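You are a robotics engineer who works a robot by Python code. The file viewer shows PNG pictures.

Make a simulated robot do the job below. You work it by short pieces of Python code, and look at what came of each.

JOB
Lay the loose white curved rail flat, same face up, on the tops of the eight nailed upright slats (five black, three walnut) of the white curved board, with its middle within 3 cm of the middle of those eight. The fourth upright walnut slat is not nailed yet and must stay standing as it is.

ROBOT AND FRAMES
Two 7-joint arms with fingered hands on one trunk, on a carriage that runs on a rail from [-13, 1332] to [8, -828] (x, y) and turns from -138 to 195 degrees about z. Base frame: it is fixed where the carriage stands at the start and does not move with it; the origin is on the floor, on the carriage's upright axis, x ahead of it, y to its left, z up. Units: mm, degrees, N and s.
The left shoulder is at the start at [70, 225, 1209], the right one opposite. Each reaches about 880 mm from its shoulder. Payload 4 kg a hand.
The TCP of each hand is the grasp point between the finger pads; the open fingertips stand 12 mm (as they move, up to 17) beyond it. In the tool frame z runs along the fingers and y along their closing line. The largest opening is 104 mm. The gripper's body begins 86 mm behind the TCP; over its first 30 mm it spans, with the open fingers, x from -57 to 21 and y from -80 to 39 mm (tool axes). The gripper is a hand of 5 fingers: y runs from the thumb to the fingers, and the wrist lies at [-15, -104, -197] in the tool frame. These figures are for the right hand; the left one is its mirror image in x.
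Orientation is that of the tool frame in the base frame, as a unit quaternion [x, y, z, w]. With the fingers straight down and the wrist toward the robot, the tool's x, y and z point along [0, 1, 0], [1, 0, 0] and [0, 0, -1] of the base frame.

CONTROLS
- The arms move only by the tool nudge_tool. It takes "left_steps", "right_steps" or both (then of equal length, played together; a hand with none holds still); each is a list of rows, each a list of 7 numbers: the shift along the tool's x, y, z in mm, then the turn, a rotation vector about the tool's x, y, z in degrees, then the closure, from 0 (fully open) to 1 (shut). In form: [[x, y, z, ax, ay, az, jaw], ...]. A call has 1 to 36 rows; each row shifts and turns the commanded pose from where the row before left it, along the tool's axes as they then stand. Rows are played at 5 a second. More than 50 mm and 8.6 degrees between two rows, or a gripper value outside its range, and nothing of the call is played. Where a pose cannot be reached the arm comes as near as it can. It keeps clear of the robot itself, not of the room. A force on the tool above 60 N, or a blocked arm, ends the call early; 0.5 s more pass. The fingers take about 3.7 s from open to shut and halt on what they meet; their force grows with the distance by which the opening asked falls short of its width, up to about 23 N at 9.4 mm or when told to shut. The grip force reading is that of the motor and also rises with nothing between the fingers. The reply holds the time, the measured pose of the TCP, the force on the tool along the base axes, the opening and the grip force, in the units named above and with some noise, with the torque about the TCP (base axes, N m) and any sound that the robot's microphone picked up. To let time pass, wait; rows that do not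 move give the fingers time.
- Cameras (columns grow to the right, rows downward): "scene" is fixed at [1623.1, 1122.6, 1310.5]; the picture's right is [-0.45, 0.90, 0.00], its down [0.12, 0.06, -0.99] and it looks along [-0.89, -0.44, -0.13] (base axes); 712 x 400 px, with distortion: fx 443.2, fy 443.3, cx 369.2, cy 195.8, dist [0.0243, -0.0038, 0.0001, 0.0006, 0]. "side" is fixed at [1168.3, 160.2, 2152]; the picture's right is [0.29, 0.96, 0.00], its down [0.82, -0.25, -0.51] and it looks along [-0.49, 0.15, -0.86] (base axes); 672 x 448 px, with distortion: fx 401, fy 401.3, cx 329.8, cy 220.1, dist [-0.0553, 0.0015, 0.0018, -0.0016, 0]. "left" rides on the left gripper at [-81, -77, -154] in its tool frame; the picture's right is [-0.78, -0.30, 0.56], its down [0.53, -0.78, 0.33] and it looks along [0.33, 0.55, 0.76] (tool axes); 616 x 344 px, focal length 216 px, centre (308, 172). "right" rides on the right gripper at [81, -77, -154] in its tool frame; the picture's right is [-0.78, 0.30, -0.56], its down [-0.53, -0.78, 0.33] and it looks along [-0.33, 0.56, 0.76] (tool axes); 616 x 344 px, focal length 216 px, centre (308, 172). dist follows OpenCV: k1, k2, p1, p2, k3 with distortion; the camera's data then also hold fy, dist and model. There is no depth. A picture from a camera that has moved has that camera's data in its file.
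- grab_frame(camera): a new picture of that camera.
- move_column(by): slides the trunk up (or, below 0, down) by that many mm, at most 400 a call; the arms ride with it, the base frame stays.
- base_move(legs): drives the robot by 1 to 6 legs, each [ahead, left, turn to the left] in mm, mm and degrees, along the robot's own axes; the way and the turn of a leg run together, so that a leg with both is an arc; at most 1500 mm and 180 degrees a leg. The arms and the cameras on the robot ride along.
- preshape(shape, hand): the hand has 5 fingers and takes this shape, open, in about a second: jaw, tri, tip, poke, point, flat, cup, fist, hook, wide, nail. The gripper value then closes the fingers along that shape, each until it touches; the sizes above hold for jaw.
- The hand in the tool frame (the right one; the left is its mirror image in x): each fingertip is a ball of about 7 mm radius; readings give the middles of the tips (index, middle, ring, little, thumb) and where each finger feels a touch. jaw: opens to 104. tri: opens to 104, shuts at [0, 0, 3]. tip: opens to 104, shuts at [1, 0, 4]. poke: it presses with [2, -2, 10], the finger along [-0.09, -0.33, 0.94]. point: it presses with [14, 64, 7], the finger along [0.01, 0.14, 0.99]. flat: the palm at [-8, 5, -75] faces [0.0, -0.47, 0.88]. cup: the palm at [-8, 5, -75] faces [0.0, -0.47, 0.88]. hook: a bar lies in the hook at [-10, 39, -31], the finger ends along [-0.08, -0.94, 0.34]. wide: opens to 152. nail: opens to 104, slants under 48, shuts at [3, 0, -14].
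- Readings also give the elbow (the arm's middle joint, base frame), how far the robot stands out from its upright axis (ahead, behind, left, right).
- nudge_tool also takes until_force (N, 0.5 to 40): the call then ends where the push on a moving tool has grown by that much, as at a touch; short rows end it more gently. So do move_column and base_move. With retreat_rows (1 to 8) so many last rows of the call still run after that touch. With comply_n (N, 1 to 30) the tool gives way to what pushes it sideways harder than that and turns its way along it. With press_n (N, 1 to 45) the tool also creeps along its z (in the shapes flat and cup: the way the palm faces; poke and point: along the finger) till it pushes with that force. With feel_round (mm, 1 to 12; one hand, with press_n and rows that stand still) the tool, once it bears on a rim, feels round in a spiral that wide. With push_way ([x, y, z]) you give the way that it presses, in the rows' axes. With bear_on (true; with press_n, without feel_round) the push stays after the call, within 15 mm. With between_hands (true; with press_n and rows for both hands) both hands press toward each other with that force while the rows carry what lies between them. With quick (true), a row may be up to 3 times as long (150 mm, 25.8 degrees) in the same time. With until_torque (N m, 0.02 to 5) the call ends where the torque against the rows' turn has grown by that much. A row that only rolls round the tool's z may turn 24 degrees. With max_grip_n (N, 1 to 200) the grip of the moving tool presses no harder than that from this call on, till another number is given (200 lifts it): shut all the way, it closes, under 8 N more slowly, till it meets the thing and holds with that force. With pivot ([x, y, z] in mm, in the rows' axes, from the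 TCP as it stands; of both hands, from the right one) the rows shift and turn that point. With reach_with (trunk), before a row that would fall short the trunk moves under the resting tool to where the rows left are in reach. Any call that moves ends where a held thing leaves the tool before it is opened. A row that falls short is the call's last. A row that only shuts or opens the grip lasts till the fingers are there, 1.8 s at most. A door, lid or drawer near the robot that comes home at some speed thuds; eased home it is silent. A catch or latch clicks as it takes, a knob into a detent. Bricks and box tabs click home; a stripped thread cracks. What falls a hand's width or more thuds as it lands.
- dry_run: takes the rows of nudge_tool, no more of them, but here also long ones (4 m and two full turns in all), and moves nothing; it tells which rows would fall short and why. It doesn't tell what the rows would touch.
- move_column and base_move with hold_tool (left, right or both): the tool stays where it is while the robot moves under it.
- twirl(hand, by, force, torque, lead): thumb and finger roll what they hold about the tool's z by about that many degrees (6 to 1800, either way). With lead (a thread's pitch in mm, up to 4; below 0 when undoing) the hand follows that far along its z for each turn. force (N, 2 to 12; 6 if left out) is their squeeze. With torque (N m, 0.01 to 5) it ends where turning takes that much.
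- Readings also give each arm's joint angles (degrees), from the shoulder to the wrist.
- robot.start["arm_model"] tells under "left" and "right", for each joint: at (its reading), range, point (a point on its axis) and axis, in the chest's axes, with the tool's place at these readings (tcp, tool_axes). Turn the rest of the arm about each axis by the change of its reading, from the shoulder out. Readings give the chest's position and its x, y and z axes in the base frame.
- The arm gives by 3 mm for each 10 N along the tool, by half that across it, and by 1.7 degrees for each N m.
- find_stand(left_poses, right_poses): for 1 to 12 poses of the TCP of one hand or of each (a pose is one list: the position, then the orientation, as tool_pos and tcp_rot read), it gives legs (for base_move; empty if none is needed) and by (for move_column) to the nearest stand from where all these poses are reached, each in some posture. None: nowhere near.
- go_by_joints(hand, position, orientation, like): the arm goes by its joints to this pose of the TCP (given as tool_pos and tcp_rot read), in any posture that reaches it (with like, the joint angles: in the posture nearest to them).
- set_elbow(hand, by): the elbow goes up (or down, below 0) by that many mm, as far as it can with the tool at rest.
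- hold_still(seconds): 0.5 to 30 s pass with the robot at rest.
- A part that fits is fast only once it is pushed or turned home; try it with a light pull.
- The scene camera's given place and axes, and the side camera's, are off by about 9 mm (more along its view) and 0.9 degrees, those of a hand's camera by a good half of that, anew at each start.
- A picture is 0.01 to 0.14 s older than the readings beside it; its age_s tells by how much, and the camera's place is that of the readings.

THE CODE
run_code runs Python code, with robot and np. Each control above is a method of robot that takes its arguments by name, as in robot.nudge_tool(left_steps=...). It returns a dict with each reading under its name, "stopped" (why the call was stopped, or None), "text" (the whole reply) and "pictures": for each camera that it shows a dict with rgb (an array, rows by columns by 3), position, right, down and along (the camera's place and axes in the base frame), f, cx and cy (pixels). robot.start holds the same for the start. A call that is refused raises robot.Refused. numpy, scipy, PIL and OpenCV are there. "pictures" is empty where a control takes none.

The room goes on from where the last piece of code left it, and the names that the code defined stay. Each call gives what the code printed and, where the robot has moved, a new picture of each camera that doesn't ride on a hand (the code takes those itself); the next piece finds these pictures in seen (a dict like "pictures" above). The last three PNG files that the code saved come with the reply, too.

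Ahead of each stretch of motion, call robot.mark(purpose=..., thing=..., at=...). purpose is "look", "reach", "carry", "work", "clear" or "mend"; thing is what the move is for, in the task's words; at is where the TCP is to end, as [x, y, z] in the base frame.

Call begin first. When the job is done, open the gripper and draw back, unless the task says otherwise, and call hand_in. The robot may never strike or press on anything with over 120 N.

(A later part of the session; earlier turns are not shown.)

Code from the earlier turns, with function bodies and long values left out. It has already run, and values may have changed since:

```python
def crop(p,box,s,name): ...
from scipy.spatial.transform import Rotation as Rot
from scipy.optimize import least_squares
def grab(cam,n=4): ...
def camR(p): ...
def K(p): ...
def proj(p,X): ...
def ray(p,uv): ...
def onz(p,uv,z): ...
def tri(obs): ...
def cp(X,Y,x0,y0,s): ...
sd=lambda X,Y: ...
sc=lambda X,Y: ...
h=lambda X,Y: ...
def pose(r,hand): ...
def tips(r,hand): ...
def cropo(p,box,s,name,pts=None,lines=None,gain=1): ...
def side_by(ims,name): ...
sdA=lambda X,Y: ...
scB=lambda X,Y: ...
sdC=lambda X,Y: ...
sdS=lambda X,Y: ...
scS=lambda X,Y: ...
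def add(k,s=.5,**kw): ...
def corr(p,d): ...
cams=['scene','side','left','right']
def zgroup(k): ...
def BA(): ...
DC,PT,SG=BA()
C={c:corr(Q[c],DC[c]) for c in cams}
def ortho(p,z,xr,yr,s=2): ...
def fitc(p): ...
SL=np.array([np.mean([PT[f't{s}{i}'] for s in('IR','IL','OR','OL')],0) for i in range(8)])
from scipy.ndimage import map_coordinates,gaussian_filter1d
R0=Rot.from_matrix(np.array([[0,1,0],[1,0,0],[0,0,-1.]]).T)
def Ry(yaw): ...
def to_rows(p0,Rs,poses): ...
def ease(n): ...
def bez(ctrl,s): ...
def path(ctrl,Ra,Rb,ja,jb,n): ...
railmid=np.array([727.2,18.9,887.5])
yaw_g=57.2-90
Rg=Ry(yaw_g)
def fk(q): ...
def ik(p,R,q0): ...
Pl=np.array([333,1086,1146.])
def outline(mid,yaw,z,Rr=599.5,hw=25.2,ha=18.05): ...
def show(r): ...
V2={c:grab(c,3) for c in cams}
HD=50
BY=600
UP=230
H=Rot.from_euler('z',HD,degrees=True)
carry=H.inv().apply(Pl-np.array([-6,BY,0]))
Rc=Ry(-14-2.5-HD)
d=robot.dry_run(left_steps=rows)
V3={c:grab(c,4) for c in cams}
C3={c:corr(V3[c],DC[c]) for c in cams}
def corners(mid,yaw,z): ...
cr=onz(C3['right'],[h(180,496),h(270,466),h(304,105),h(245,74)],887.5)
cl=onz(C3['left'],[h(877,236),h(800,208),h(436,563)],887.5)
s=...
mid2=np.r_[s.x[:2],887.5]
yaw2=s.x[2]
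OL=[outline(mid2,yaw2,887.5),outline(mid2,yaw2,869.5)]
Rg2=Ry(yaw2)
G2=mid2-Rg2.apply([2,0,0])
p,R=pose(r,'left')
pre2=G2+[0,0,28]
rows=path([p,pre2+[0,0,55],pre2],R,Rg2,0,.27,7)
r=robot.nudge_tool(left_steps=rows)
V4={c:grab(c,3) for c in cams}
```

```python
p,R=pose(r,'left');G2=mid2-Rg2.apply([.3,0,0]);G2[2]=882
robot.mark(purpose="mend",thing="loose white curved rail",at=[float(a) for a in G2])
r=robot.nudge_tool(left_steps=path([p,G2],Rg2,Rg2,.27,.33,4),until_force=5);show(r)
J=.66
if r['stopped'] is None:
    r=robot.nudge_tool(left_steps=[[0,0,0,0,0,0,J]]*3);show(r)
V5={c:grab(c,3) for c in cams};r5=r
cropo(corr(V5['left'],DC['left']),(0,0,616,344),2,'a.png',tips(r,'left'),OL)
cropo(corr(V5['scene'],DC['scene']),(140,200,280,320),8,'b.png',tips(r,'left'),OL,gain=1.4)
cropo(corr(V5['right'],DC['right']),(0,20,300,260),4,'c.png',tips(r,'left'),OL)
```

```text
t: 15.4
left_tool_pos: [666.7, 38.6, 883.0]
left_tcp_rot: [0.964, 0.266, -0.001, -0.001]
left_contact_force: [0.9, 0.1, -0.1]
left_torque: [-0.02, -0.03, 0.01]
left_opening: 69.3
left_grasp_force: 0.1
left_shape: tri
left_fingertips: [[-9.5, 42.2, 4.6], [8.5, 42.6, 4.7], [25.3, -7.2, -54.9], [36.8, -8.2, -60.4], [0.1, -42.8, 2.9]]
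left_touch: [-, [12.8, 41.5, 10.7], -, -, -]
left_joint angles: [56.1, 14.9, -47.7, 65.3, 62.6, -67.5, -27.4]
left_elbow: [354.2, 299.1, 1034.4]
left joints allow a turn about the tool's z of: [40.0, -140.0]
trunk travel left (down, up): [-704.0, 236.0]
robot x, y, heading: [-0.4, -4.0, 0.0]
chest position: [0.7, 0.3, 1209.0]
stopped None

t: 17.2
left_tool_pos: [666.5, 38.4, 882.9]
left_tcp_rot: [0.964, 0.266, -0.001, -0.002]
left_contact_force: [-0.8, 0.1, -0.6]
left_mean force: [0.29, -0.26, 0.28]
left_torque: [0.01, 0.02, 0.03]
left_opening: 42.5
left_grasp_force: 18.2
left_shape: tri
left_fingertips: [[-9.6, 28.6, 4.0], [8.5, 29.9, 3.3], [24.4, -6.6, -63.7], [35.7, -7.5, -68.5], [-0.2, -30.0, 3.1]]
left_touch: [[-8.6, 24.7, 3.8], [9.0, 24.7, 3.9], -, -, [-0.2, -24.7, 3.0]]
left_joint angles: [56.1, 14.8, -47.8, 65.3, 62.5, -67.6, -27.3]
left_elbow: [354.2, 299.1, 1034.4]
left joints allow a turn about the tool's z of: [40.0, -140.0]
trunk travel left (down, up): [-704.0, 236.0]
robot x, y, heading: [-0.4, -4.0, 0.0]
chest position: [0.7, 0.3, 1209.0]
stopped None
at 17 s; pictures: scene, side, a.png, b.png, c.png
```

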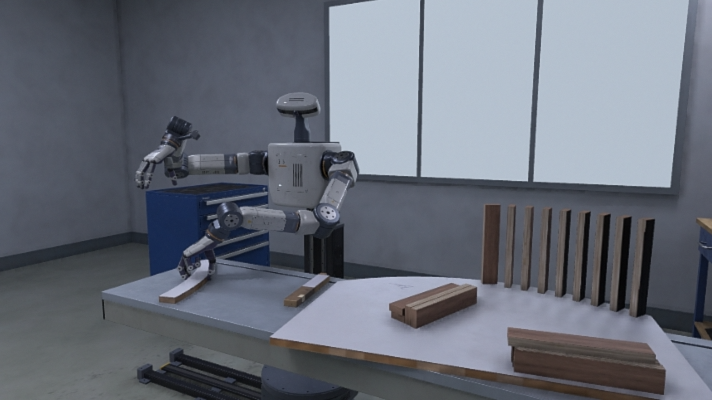

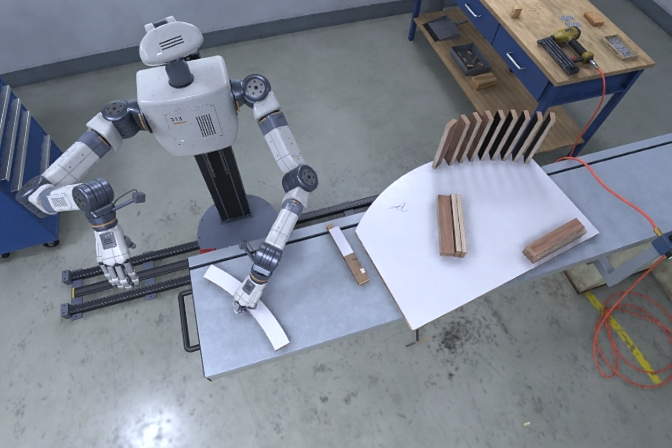

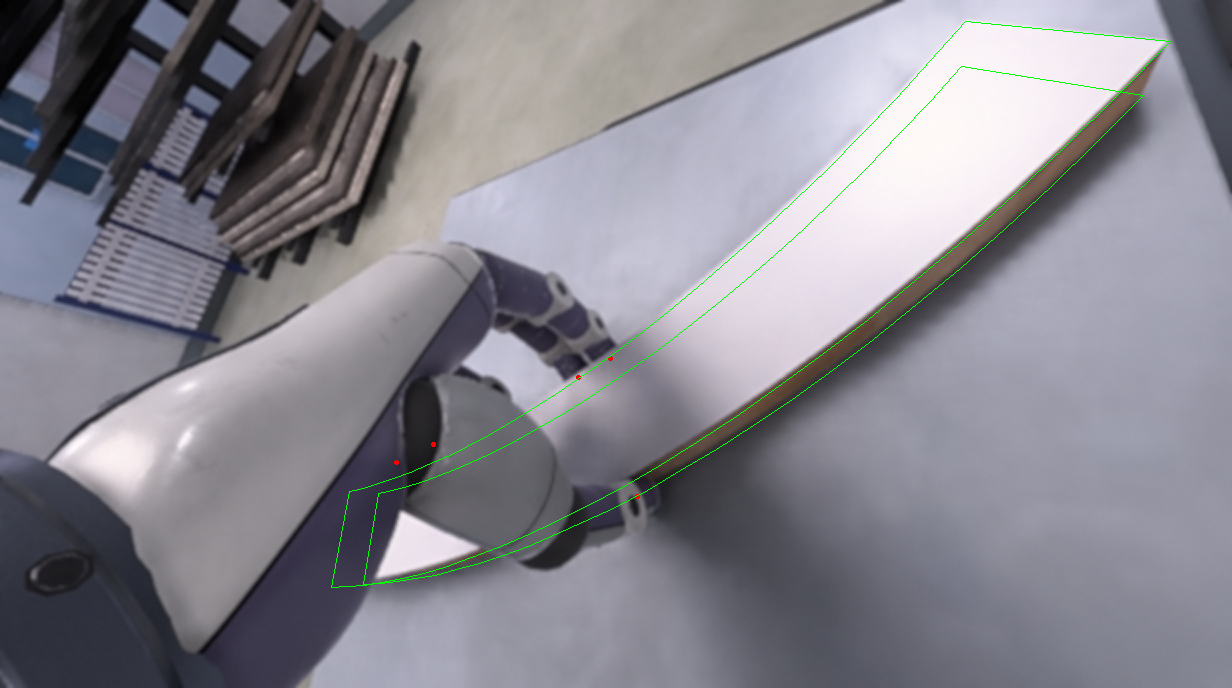

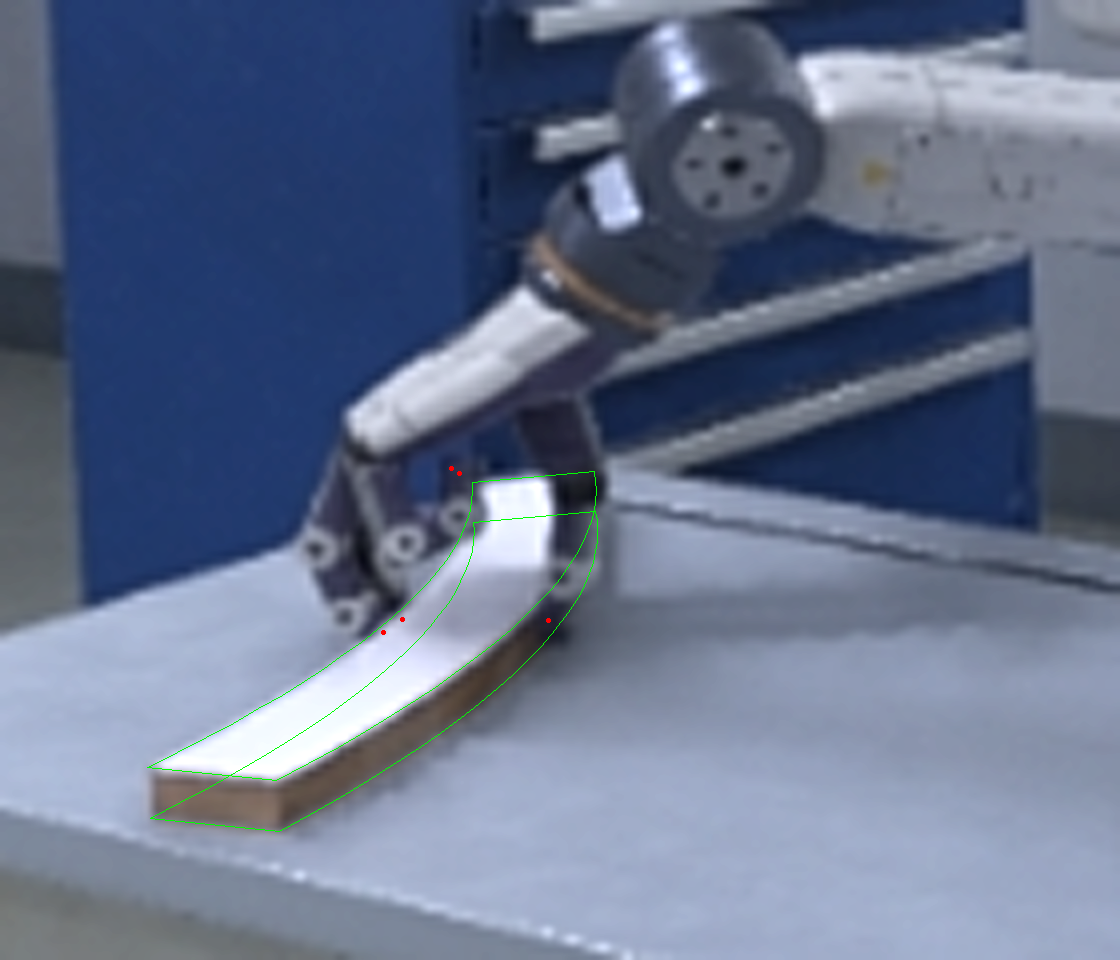

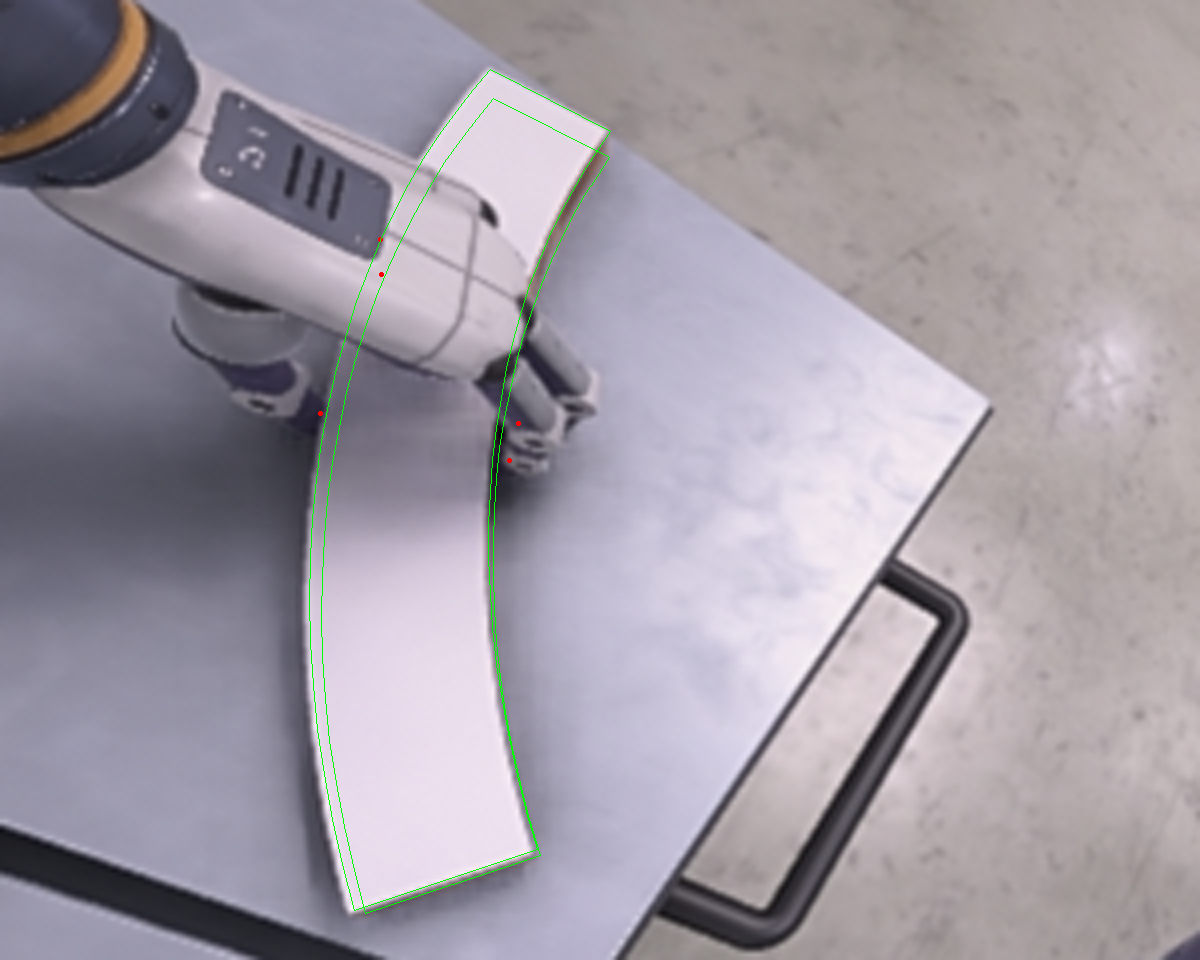

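```python
# rail pose in the tool frame, from the left camera's picture (camera fixed in the tool)
p5,R5=pose(r5,'left');c5=corr(V5['left'],DC['left'])
CT=dict(c5);CT['position']=R5.inv().apply(c5['position']-p5)
for k in('right','down','along'):CT[k]=R5.inv().apply(c5[k])
def edgeprof(rgb):
    g=rgb.astype(float).mean(2);out=[]
    for u,v in[(350,219),(400,187),(450,151),(500,109),(550,60)]:
        w=np.arange(-14,14,.1)+v;val=np.mean([map_coordinates(g,[w-.8*d,np.full(len(w),u+d)],order=3) for d in range(-3,4)],0)
        out.append(w[np.argmin(gaussian_filter1d(val,8,order=1))])
    return np.array(out)
print(edgeprof(V5['left']['rgb']))
p,R=pose(r,'left')
robot.mark(purpose="carry",thing="loose white curved rail",at=[float(a) for a in p+[0,0,15]])
r=robot.nudge_tool(left_steps=[[0,0,-d,0,0,0,J] for d in(2,4,5,4)]);show(r)
print(edgeprof(grab('left',1)['rgb']))
r=robot.hold_still(seconds=1.5);show(r)
V6={c:grab(c,2) for c in cams};r6=r
print(edgeprof(V6['left']['rgb']))
OL6=[o+[0,0,15] for o in OL]
cropo(corr(V6['left'],DC['left']),(0,0,616,344),2,'a.png',tips(r,'left'),OL6)
cropo(corr(V6['scene'],DC['scene']),(140,200,280,320),8,'b.png',tips(r,'left'),OL6,gain=1.4)
cropo(corr(V6['right'],DC['right']),(0,20,300,260),4,'c.png',tips(r,'left'),OL6)
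```

```text
[215.7 181.7 143.1 100.5  53.9]
t: 18.4
left_tool_pos: [666.4, 38.7, 897.5]
left_tcp_rot: [0.964, 0.266, -0.001, -0.001]
left_contact_force: [-0.4, -0.1, -1.1]
left_torque: [0.02, 0.01, -0.01]
left_opening: 42.4
left_grasp_force: 16.8
left_shape: tri
left_fingertips: [[-9.3, 30.5, 3.6], [10.0, 29.8, 4.3], [25.5, -3.6, -66.5], [37.0, -6.2, -71.3], [-0.2, -30.0, 3.1]]
left_touch: [[-8.2, 25.5, 3.9], [9.7, 25.1, 4.0], -, -, [-0.2, -25.5, 2.7]]
left_joint angles: [57.0, 15.1, -47.4, 66.4, 62.7, -69.0, -26.3]
left_elbow: [356.4, 297.8, 1039.6]
left joints allow a turn about the tool's z of: [50.0, -140.0]
trunk travel left (down, up): [-704.0, 236.0]
robot x, y, heading: [-0.4, -4.0, 0.0]
chest position: [0.9, 0.3, 1209.0]
stopped None

[215.4 181.5 142.8 100.3  53.8]
t: 19.9
left_tool_pos: [666.4, 38.8, 897.3]
left_tcp_rot: [0.964, 0.266, -0.001, -0.001]
left_contact_force: [0.1, -0.9, -1.7]
left_mean force: [-0.07, 0.05, -1.66]
left_torque: [0.01, -0.02, -0.03]
left_opening: 42.4
left_grasp_force: 16.6
left_shape: tri
left_fingertips: [[-9.3, 30.5, 3.6], [10.0, 29.8, 4.3], [25.5, -3.6, -66.5], [37.0, -6.2, -71.3], [-0.2, -30.0, 3.1]]
left_touch: [[-8.6, 24.3, 4.0], [9.2, 24.7, 4.0], -, -, [0.2, -25.0, 2.9]]
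left_joint angles: [57.0, 15.1, -47.4, 66.4, 62.7, -69.0, -26.3]
left_elbow: [356.4, 297.8, 1039.6]
trunk travel left (down, up): [-704.0, 236.0]
robot x, y, heading: [-0.4, -4.0, 0.0]
chest position: [0.9, 0.3, 1209.0]
stopped None

[215.4 181.4 142.8 100.3  53.8]
at 20 s; pictures: scene, side, a.png, b.png, c.png
```

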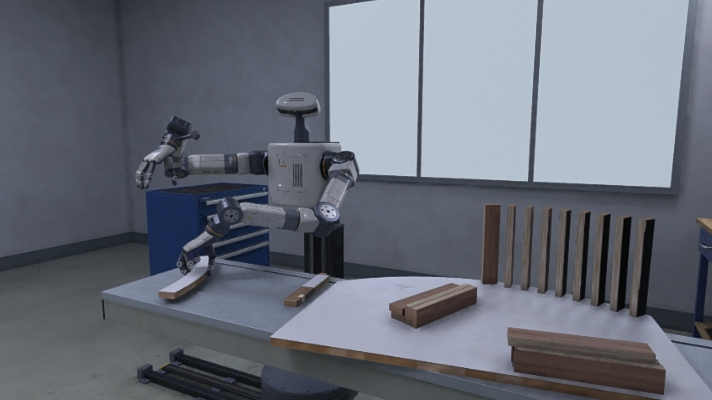

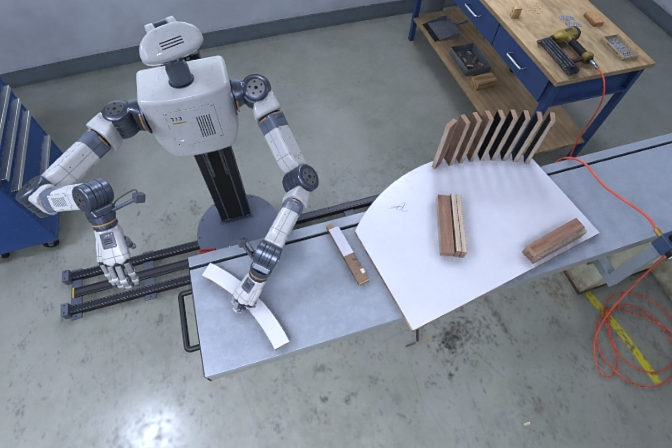

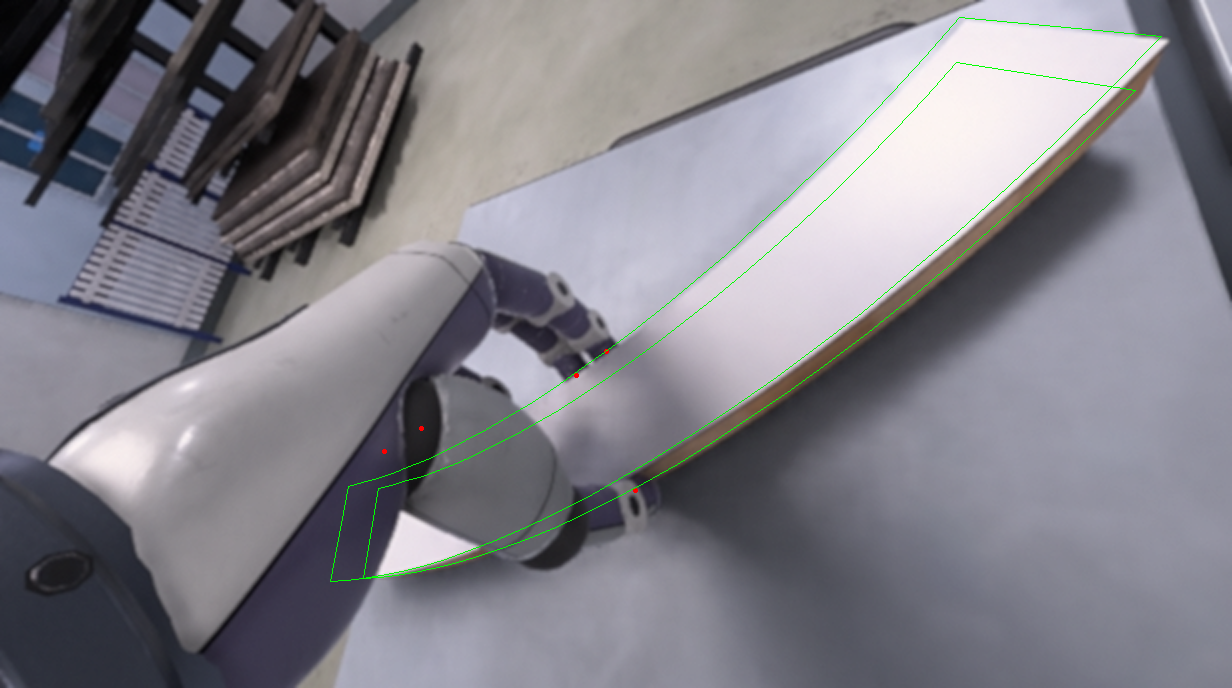

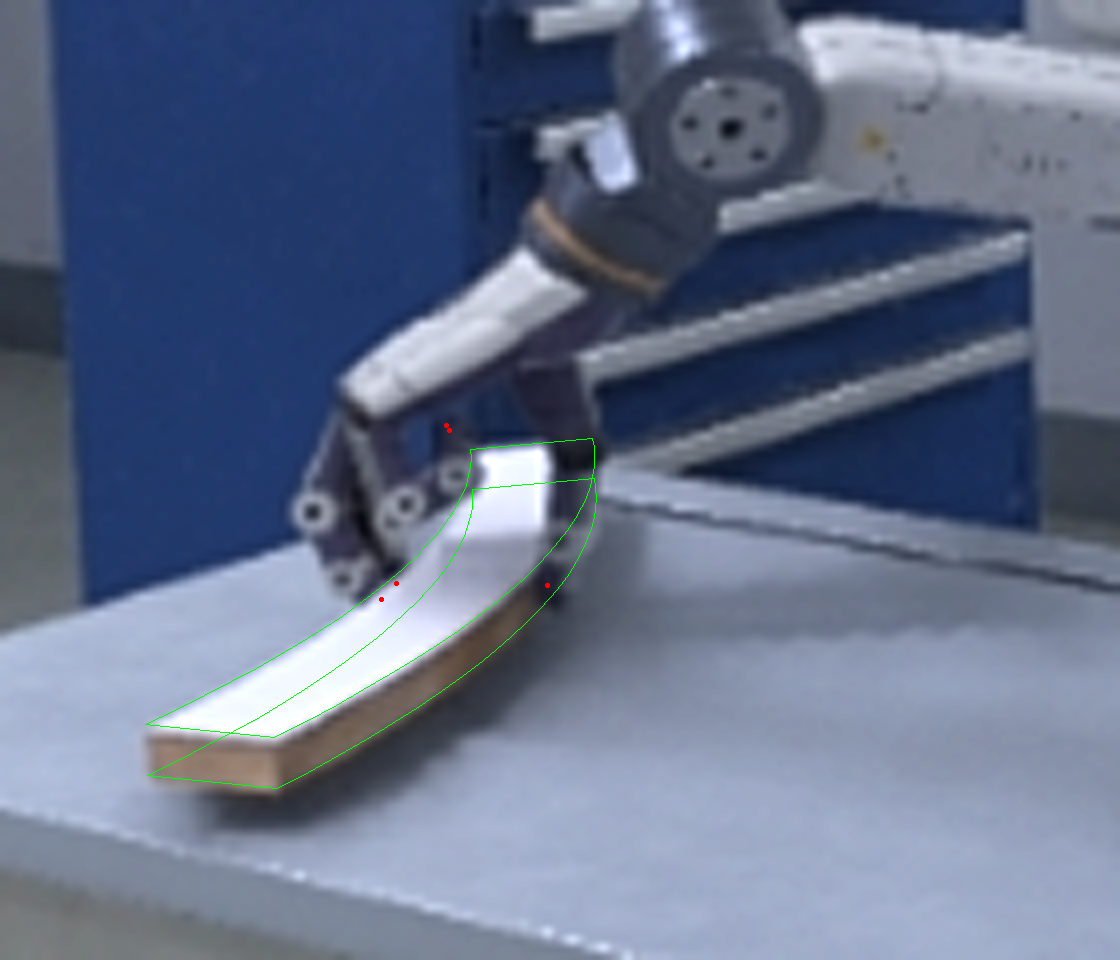

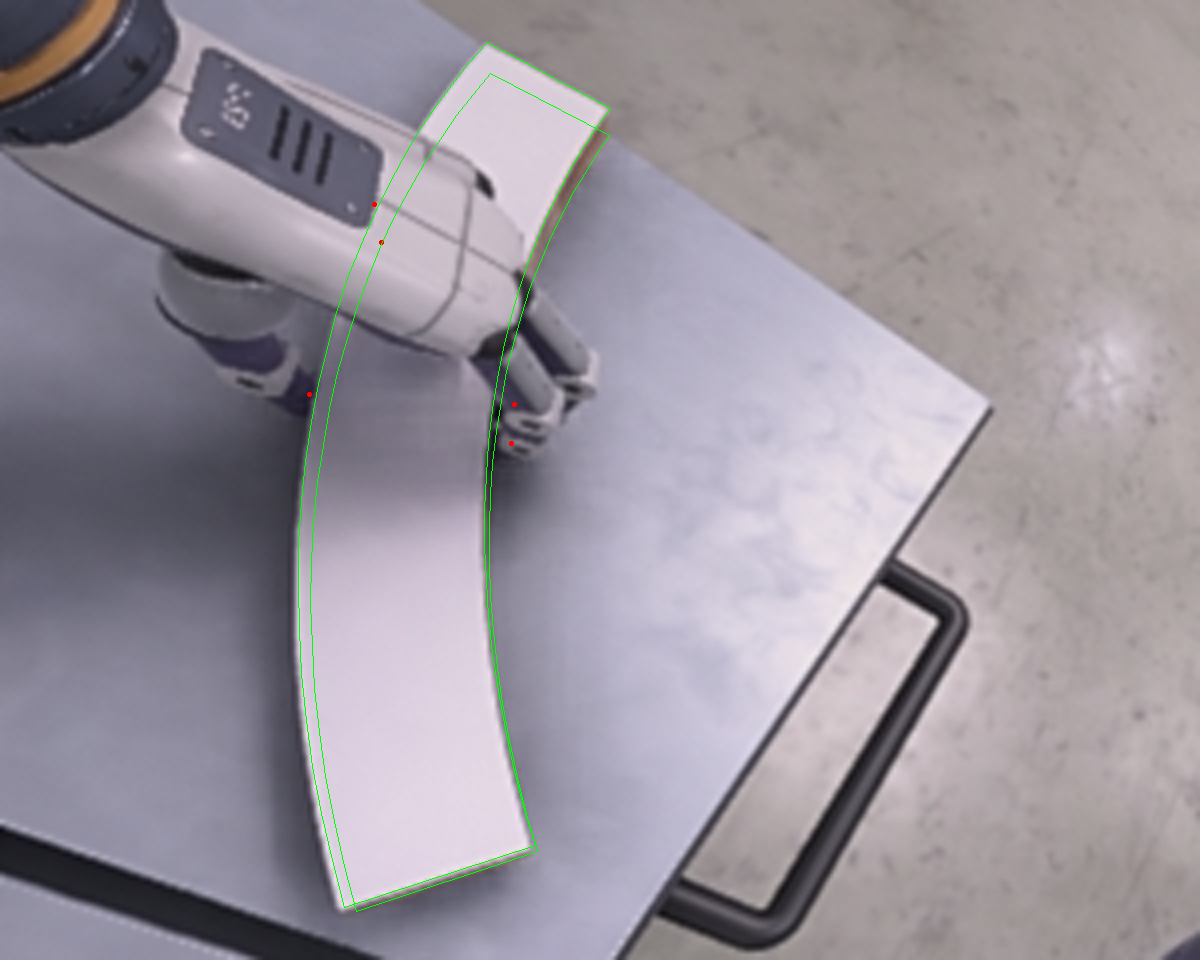

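```python
p,R=pose(r,'left');Rc=Ry(-14-HD)
rows=path([p,p+[0,0,70],carry],Rg2,Rc,J,J,11)
robot.mark(purpose="carry",thing="loose white curved rail",at=[float(a) for a in carry+[0,0,UP]])
r=robot.nudge_tool(left_steps=rows);show(r)
e0=edgeprof(V6['left']['rgb']);e=edgeprof(grab('left',1)['rgb']);print(e-e0)
if r['stopped'] is None and np.abs(e-e0).max()<1.5:
    r=robot.move_column(by=UP);show(r)
    e=edgeprof(grab('left',1)['rgb']);print(e-e0)
V7={c:grab(c,2) for c in cams};r7=r
crop(V7['left'],(0,0,616,344),2,'a.png')
print(robot.find_stand(left_poses=[[-100,1500,1200,*Ry(90).as_quat()]],right_poses=[[-300,1400,1200,*Ry(120).as_quat()]])['text'])
```

```text
t: 22.5
left_tool_pos: [591.1, 52.2, 985.2]
left_tcp_rot: [0.974, 0.227, 0.001, 0.002]
left_contact_force: [0.7, 0.5, -2.0]
left_torque: [0.03, 0.0, -0.01]
left_opening: 42.4
left_grasp_force: 17.0
left_shape: tri
left_fingertips: [[-9.3, 30.5, 3.6], [10.0, 29.8, 4.3], [25.5, -3.6, -66.5], [37.0, -6.2, -71.3], [-0.2, -30.0, 3.1]]
left_touch: [[-8.6, 25.1, 2.9], [9.3, 25.1, 4.5], -, -, [0.0, -24.6, 2.9]]
left_joint angles: [57.4, 24.3, -45.1, 90.4, 67.6, -80.5, -15.9]
left_elbow: [343.6, 353.3, 1051.4]
left joints allow a turn about the tool's z of: [140.0, -190.0]
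trunk travel left (down, up): [-704.0, 236.0]
robot x, y, heading: [-0.4, -4.0, 0.0]
chest position: [-0.7, -0.4, 1208.5]
stopped None

[ 0.  -0.1 -0.1 -0.2 -0.3]
t: 25.8
left_tool_pos: [590.7, 52.1, 1213.5]
left_tcp_rot: [0.974, 0.227, 0.001, 0.001]
left_contact_force: [-0.9, 0.0, -1.9]
left_torque: [-0.01, -0.03, -0.02]
left_opening: 42.4
left_grasp_force: 16.8
left_shape: tri
left_fingertips: [[-9.3, 30.5, 3.6], [10.0, 29.8, 4.3], [25.5, -3.6, -66.5], [37.0, -6.2, -71.3], [-0.2, -30.0, 3.1]]
left_touch: [[-9.2, 25.0, 4.9], [9.5, 24.3, 4.4], -, -, [0.3, -25.0, 3.0]]
left_joint angles: [57.2, 24.2, -45.1, 90.3, 67.5, -80.4, -16.0]
left_elbow: [343.6, 351.1, 1280.6]
trunk travel left (down, up): [-934.0, 6.0]
robot x, y, heading: [-0.4, -4.0, 0.0]
chest position: [1.0, -0.2, 1438.6]
stopped None

[-0.3 -0.1 -0.1 -0.2 -0.3]
legs: [[-11.3, 1129.4, 0.0], [0.0, 0.0, -15.0]]
by: 0.0
at 26 s; pictures: scene, side, a.png
```

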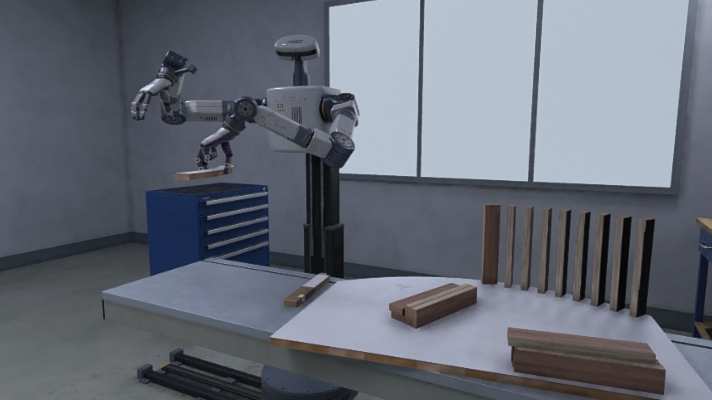

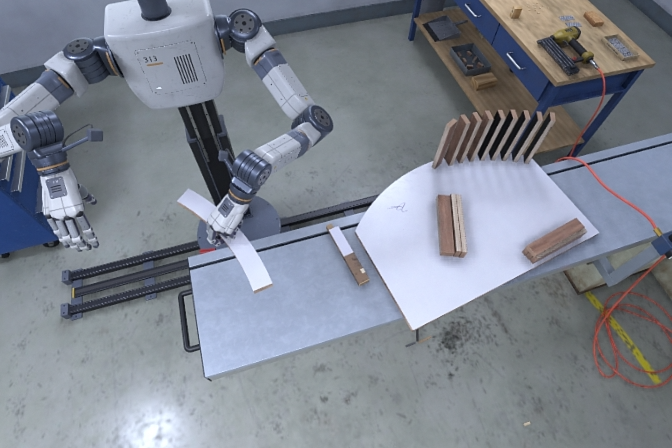

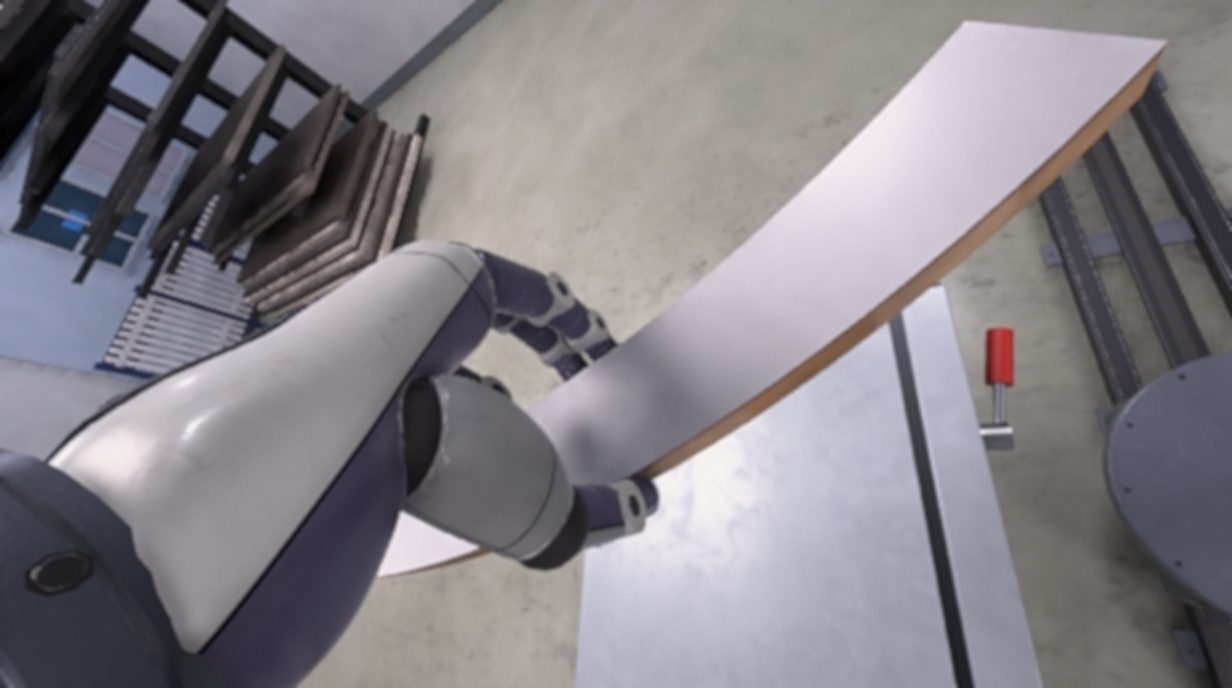

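```python
robot.mark(purpose="carry",thing="loose white curved rail",at=[333.,1086.,1214.])
r=robot.base_move(legs=[[-6,615,HD]]);show(r)
V8={c:grab(c,4) for c in cams};r8=r
print(edgeprof(V8['left']['rgb'])-e0)
TOPS=[np.array([PT[f't{s}{i}'] for s in('IR','IL','OL','OR','IR')]) for i in range(8)]
cropo(corr(V8['left'],DC['left']),(0,0,616,344),2,'a.png',tips(r,'left'),TOPS)
cropo(corr(V8['scene'],DC['scene']),(460,100,680,260),6,'b.png',tips(r,'left'),TOPS,gain=1.4)
cropo(corr(V8['right'],DC['right']),(0,0,616,344),2,'c.png',tips(r,'left'),TOPS)
```

```text
t: 29.9
left_tool_pos: [336.4, 1013.9, 1213.3]
left_tcp_rot: [0.791, 0.612, 0.001, -0.001]
left_contact_force: [0.3, 0.8, -1.5]
left_torque: [-0.01, 0.01, 0.0]
left_opening: 42.4
left_grasp_force: 16.7
left_shape: tri
left_fingertips: [[-9.3, 30.5, 3.6], [10.0, 29.8, 4.3], [25.5, -3.6, -66.5], [37.0, -6.2, -71.3], [-0.2, -30.0, 3.1]]
left_touch: [[-9.4, 25.1, 4.7], [9.2, 25.0, 4.3], -, -, [0.4, -24.8, 2.8]]
left_joint angles: [57.5, 24.2, -45.2, 90.2, 67.7, -80.7, -16.5]
left_elbow: [-49.0, 1020.1, 1282.1]
trunk travel left (down, up): [-934.0, 6.0]
robot x, y, heading: [-2.3, 534.4, 49.5]
chest position: [-4.7, 530.1, 1438.3]
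cut short: leg 1
stopped None

[ 0.3 -0.3 -0.4 -0.6 -0.6]
at 30 s; pictures: scene, side, a.png, b.png, c.png
```

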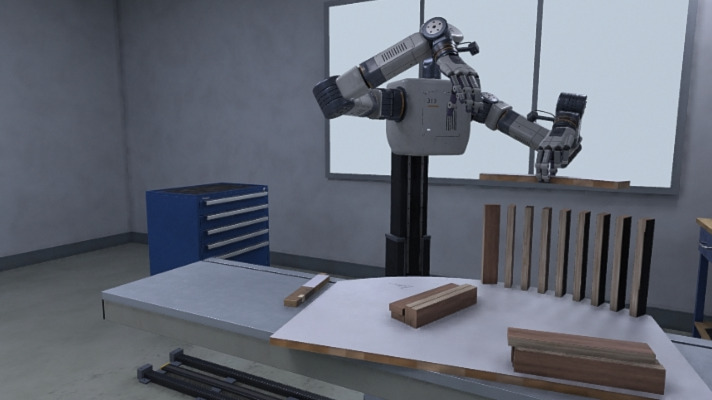

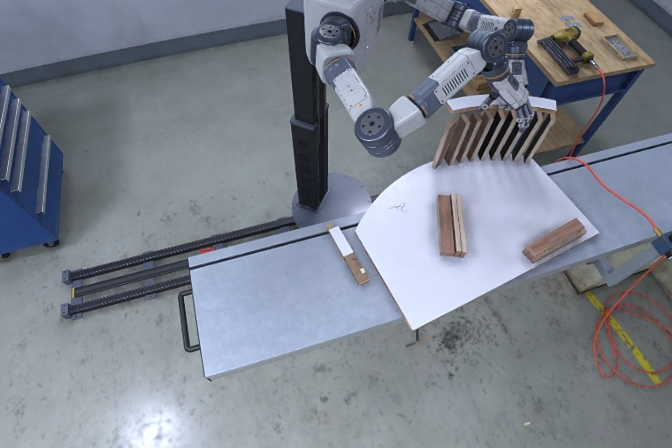

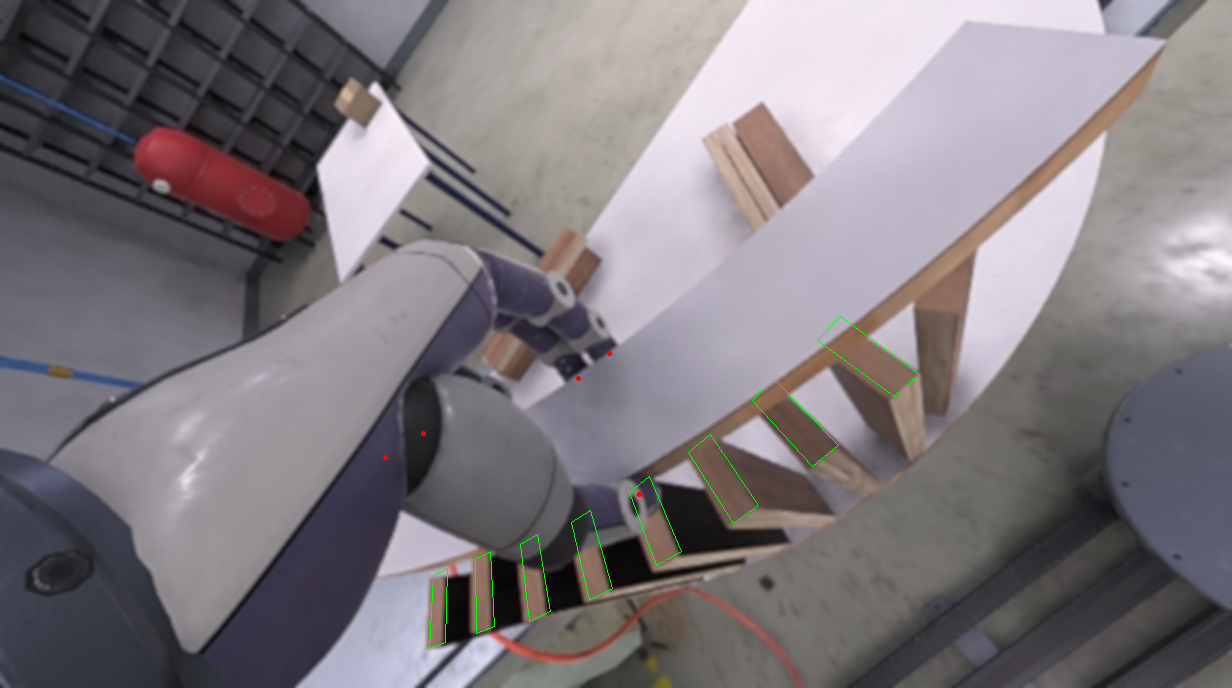

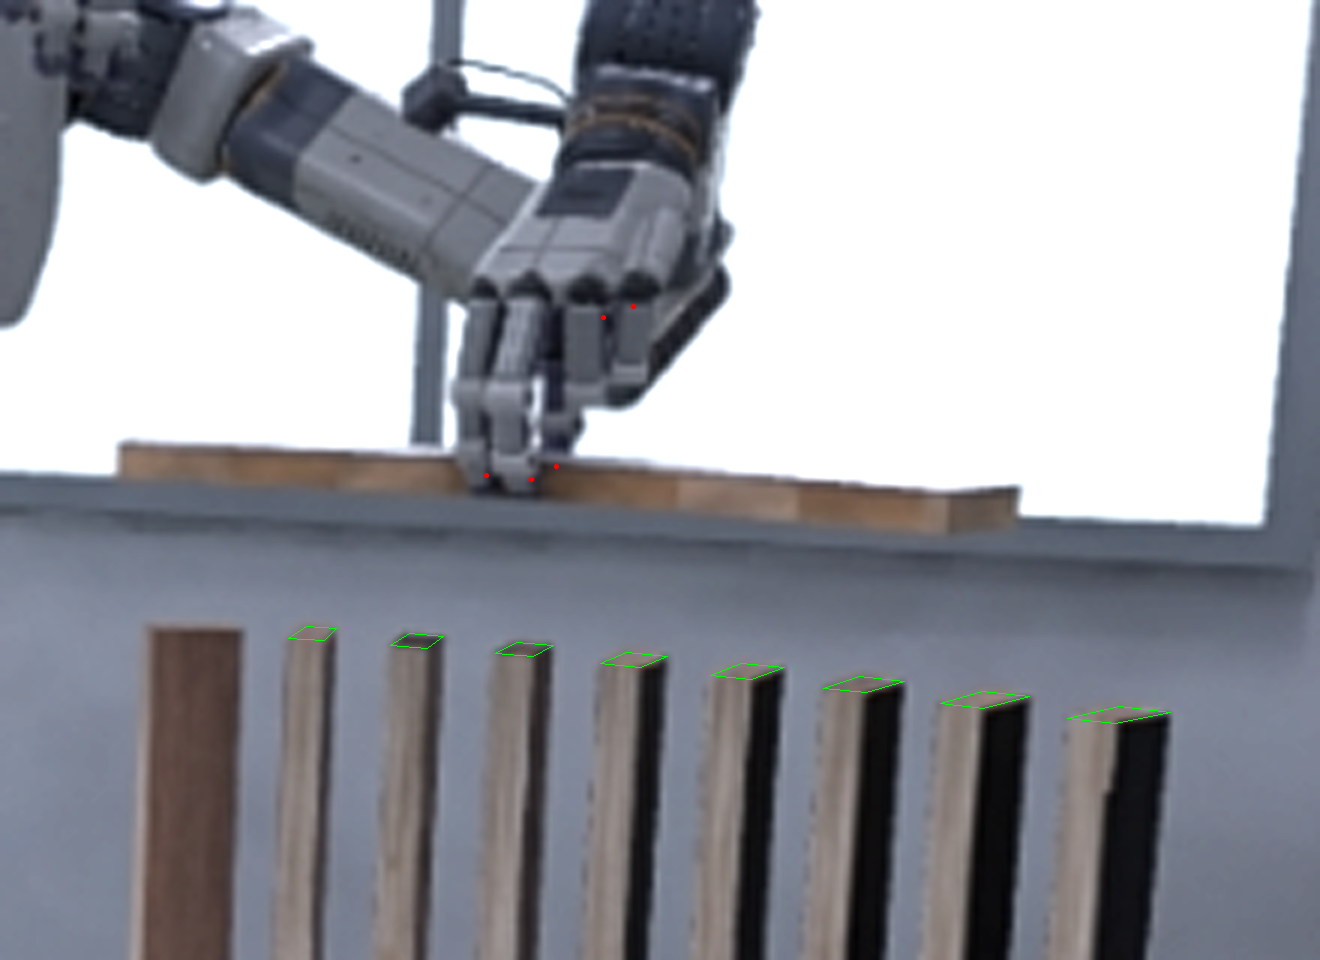

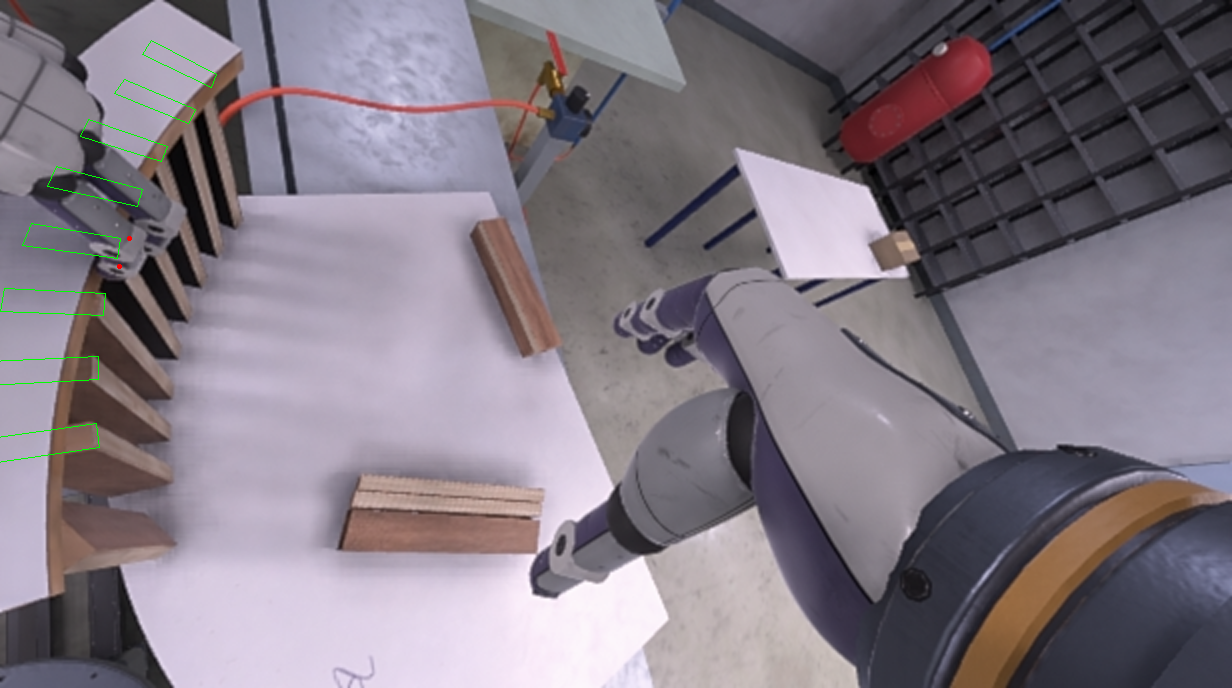

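```python
cL=corr(V8['left'],DC['left'])
loose=onz(cL,[h(914,305),h(967,316)],1126);print('loose',loose, onz(C['side'],[sdS(255,243),sdS(306,198),sdS(331,214),sdS(279,262)],1126))
print(tri([(C['side'],sdS(279,262)),(C['scene'],scS(151,91))]),tri([(C['side'],sdS(331,214)),(C['scene'],scS(243,91)),(cL,h(914,305))]))
s=least_squares(lambda c:np.linalg.norm(SL[:,:2]-c,axis=1)-599.5,[910,940]);cc=s.x;print(cc,s.fun)
ang=np.degrees(np.arctan2(*(cc-SL[:,:2]).T[::-1]));print(ang,ang.mean())
yawP=ang.mean()-np.degrees(6/599.5)
midP=np.r_[cc-599.5*np.array([np.cos(np.radians(yawP)),np.sin(np.radians(yawP))]),1144]
print(midP,yawP,corners(midP,yawP,1144),SL.mean(0))
print('rail in tool',R5.inv().apply(mid2-p5))
p,R=pose(r,'left')
print('A,B in tool',onz(CT,[h(1165,42),h(965,21)],-4.6), R0.inv().apply(corners([0,0],0,4.6)))
OT=[R0.inv().apply(outline([0,0],0,z)) for z in(4.6,-13.2)]
held=lambda r:[pose(r,'left')[0]+pose(r,'left')[1].apply(o) for o in OT]
cropo(cL,(180,0,616,344),3,'a.png',None,held(r)+[outline(midP,yawP,1126)])
cropo(corr(V8['scene'],DC['scene']),(460,140,680,260),6,'b.png',None,held(r)+[outline(midP,yawP,1126)],gain=1.1)
side_by([cropo(corr(V8['right'],DC['right']),(0,0,160,344),3,None,None,held(r)),cropo(corr(V8['side'],DC['side']),(430,70,570,170),6,None,None,held(r))],'c.png')
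```

```text
loose [[ 314.76  887.29 1126.  ]
 [ 295.78  879.61 1126.  ]] [[ 320.84  841.16 1126.  ]
 [ 299.19  880.01 1126.  ]
 [ 312.8   887.47 1126.  ]
 [ 335.93  847.29 1126.  ]]
(array([ 335.8 ,  847.13, 1125.29]), [array([-0.1,  0.1]), array([ 0.2, -0.1])]) (array([ 314.2 ,  886.79, 1125.84]), [array([-0. ,  0.3]), array([ 0.3, -0.3]), array([ 1., -0.])])
[913.3  943.84] [ 1.27  0.46  0.25 -0.92 -1.1  -1.77 -1.84  3.81]
[  2.37  -2.12  -6.64 -11.14 -15.67 -20.18 -24.69 -29.25] -13.413152233902029
[ 331.57 1088.74 1144.  ] -13.986587892081335 [[ 290.17  899.57 1144.  ]
 [ 340.44  903.14 1144.  ]
 [ 426.46 1248.48 1144.  ]
 [ 383.73 1275.22 1144.  ]] [ 339.61 1080.65 1126.01]
rail in tool [ 0.51 -1.52 -4.59]
A,B in tool [[-192.51    5.28   -4.6 ]
 [-177.52   52.86   -4.6 ]] [[-193.56    5.54   -4.6 ]
 [-177.95   53.46   -4.6 ]
 [ 177.95   53.46   -4.6 ]
 [ 193.56    5.54   -4.6 ]]
at 30 s; pictures: a.png, b.png, c.png
```

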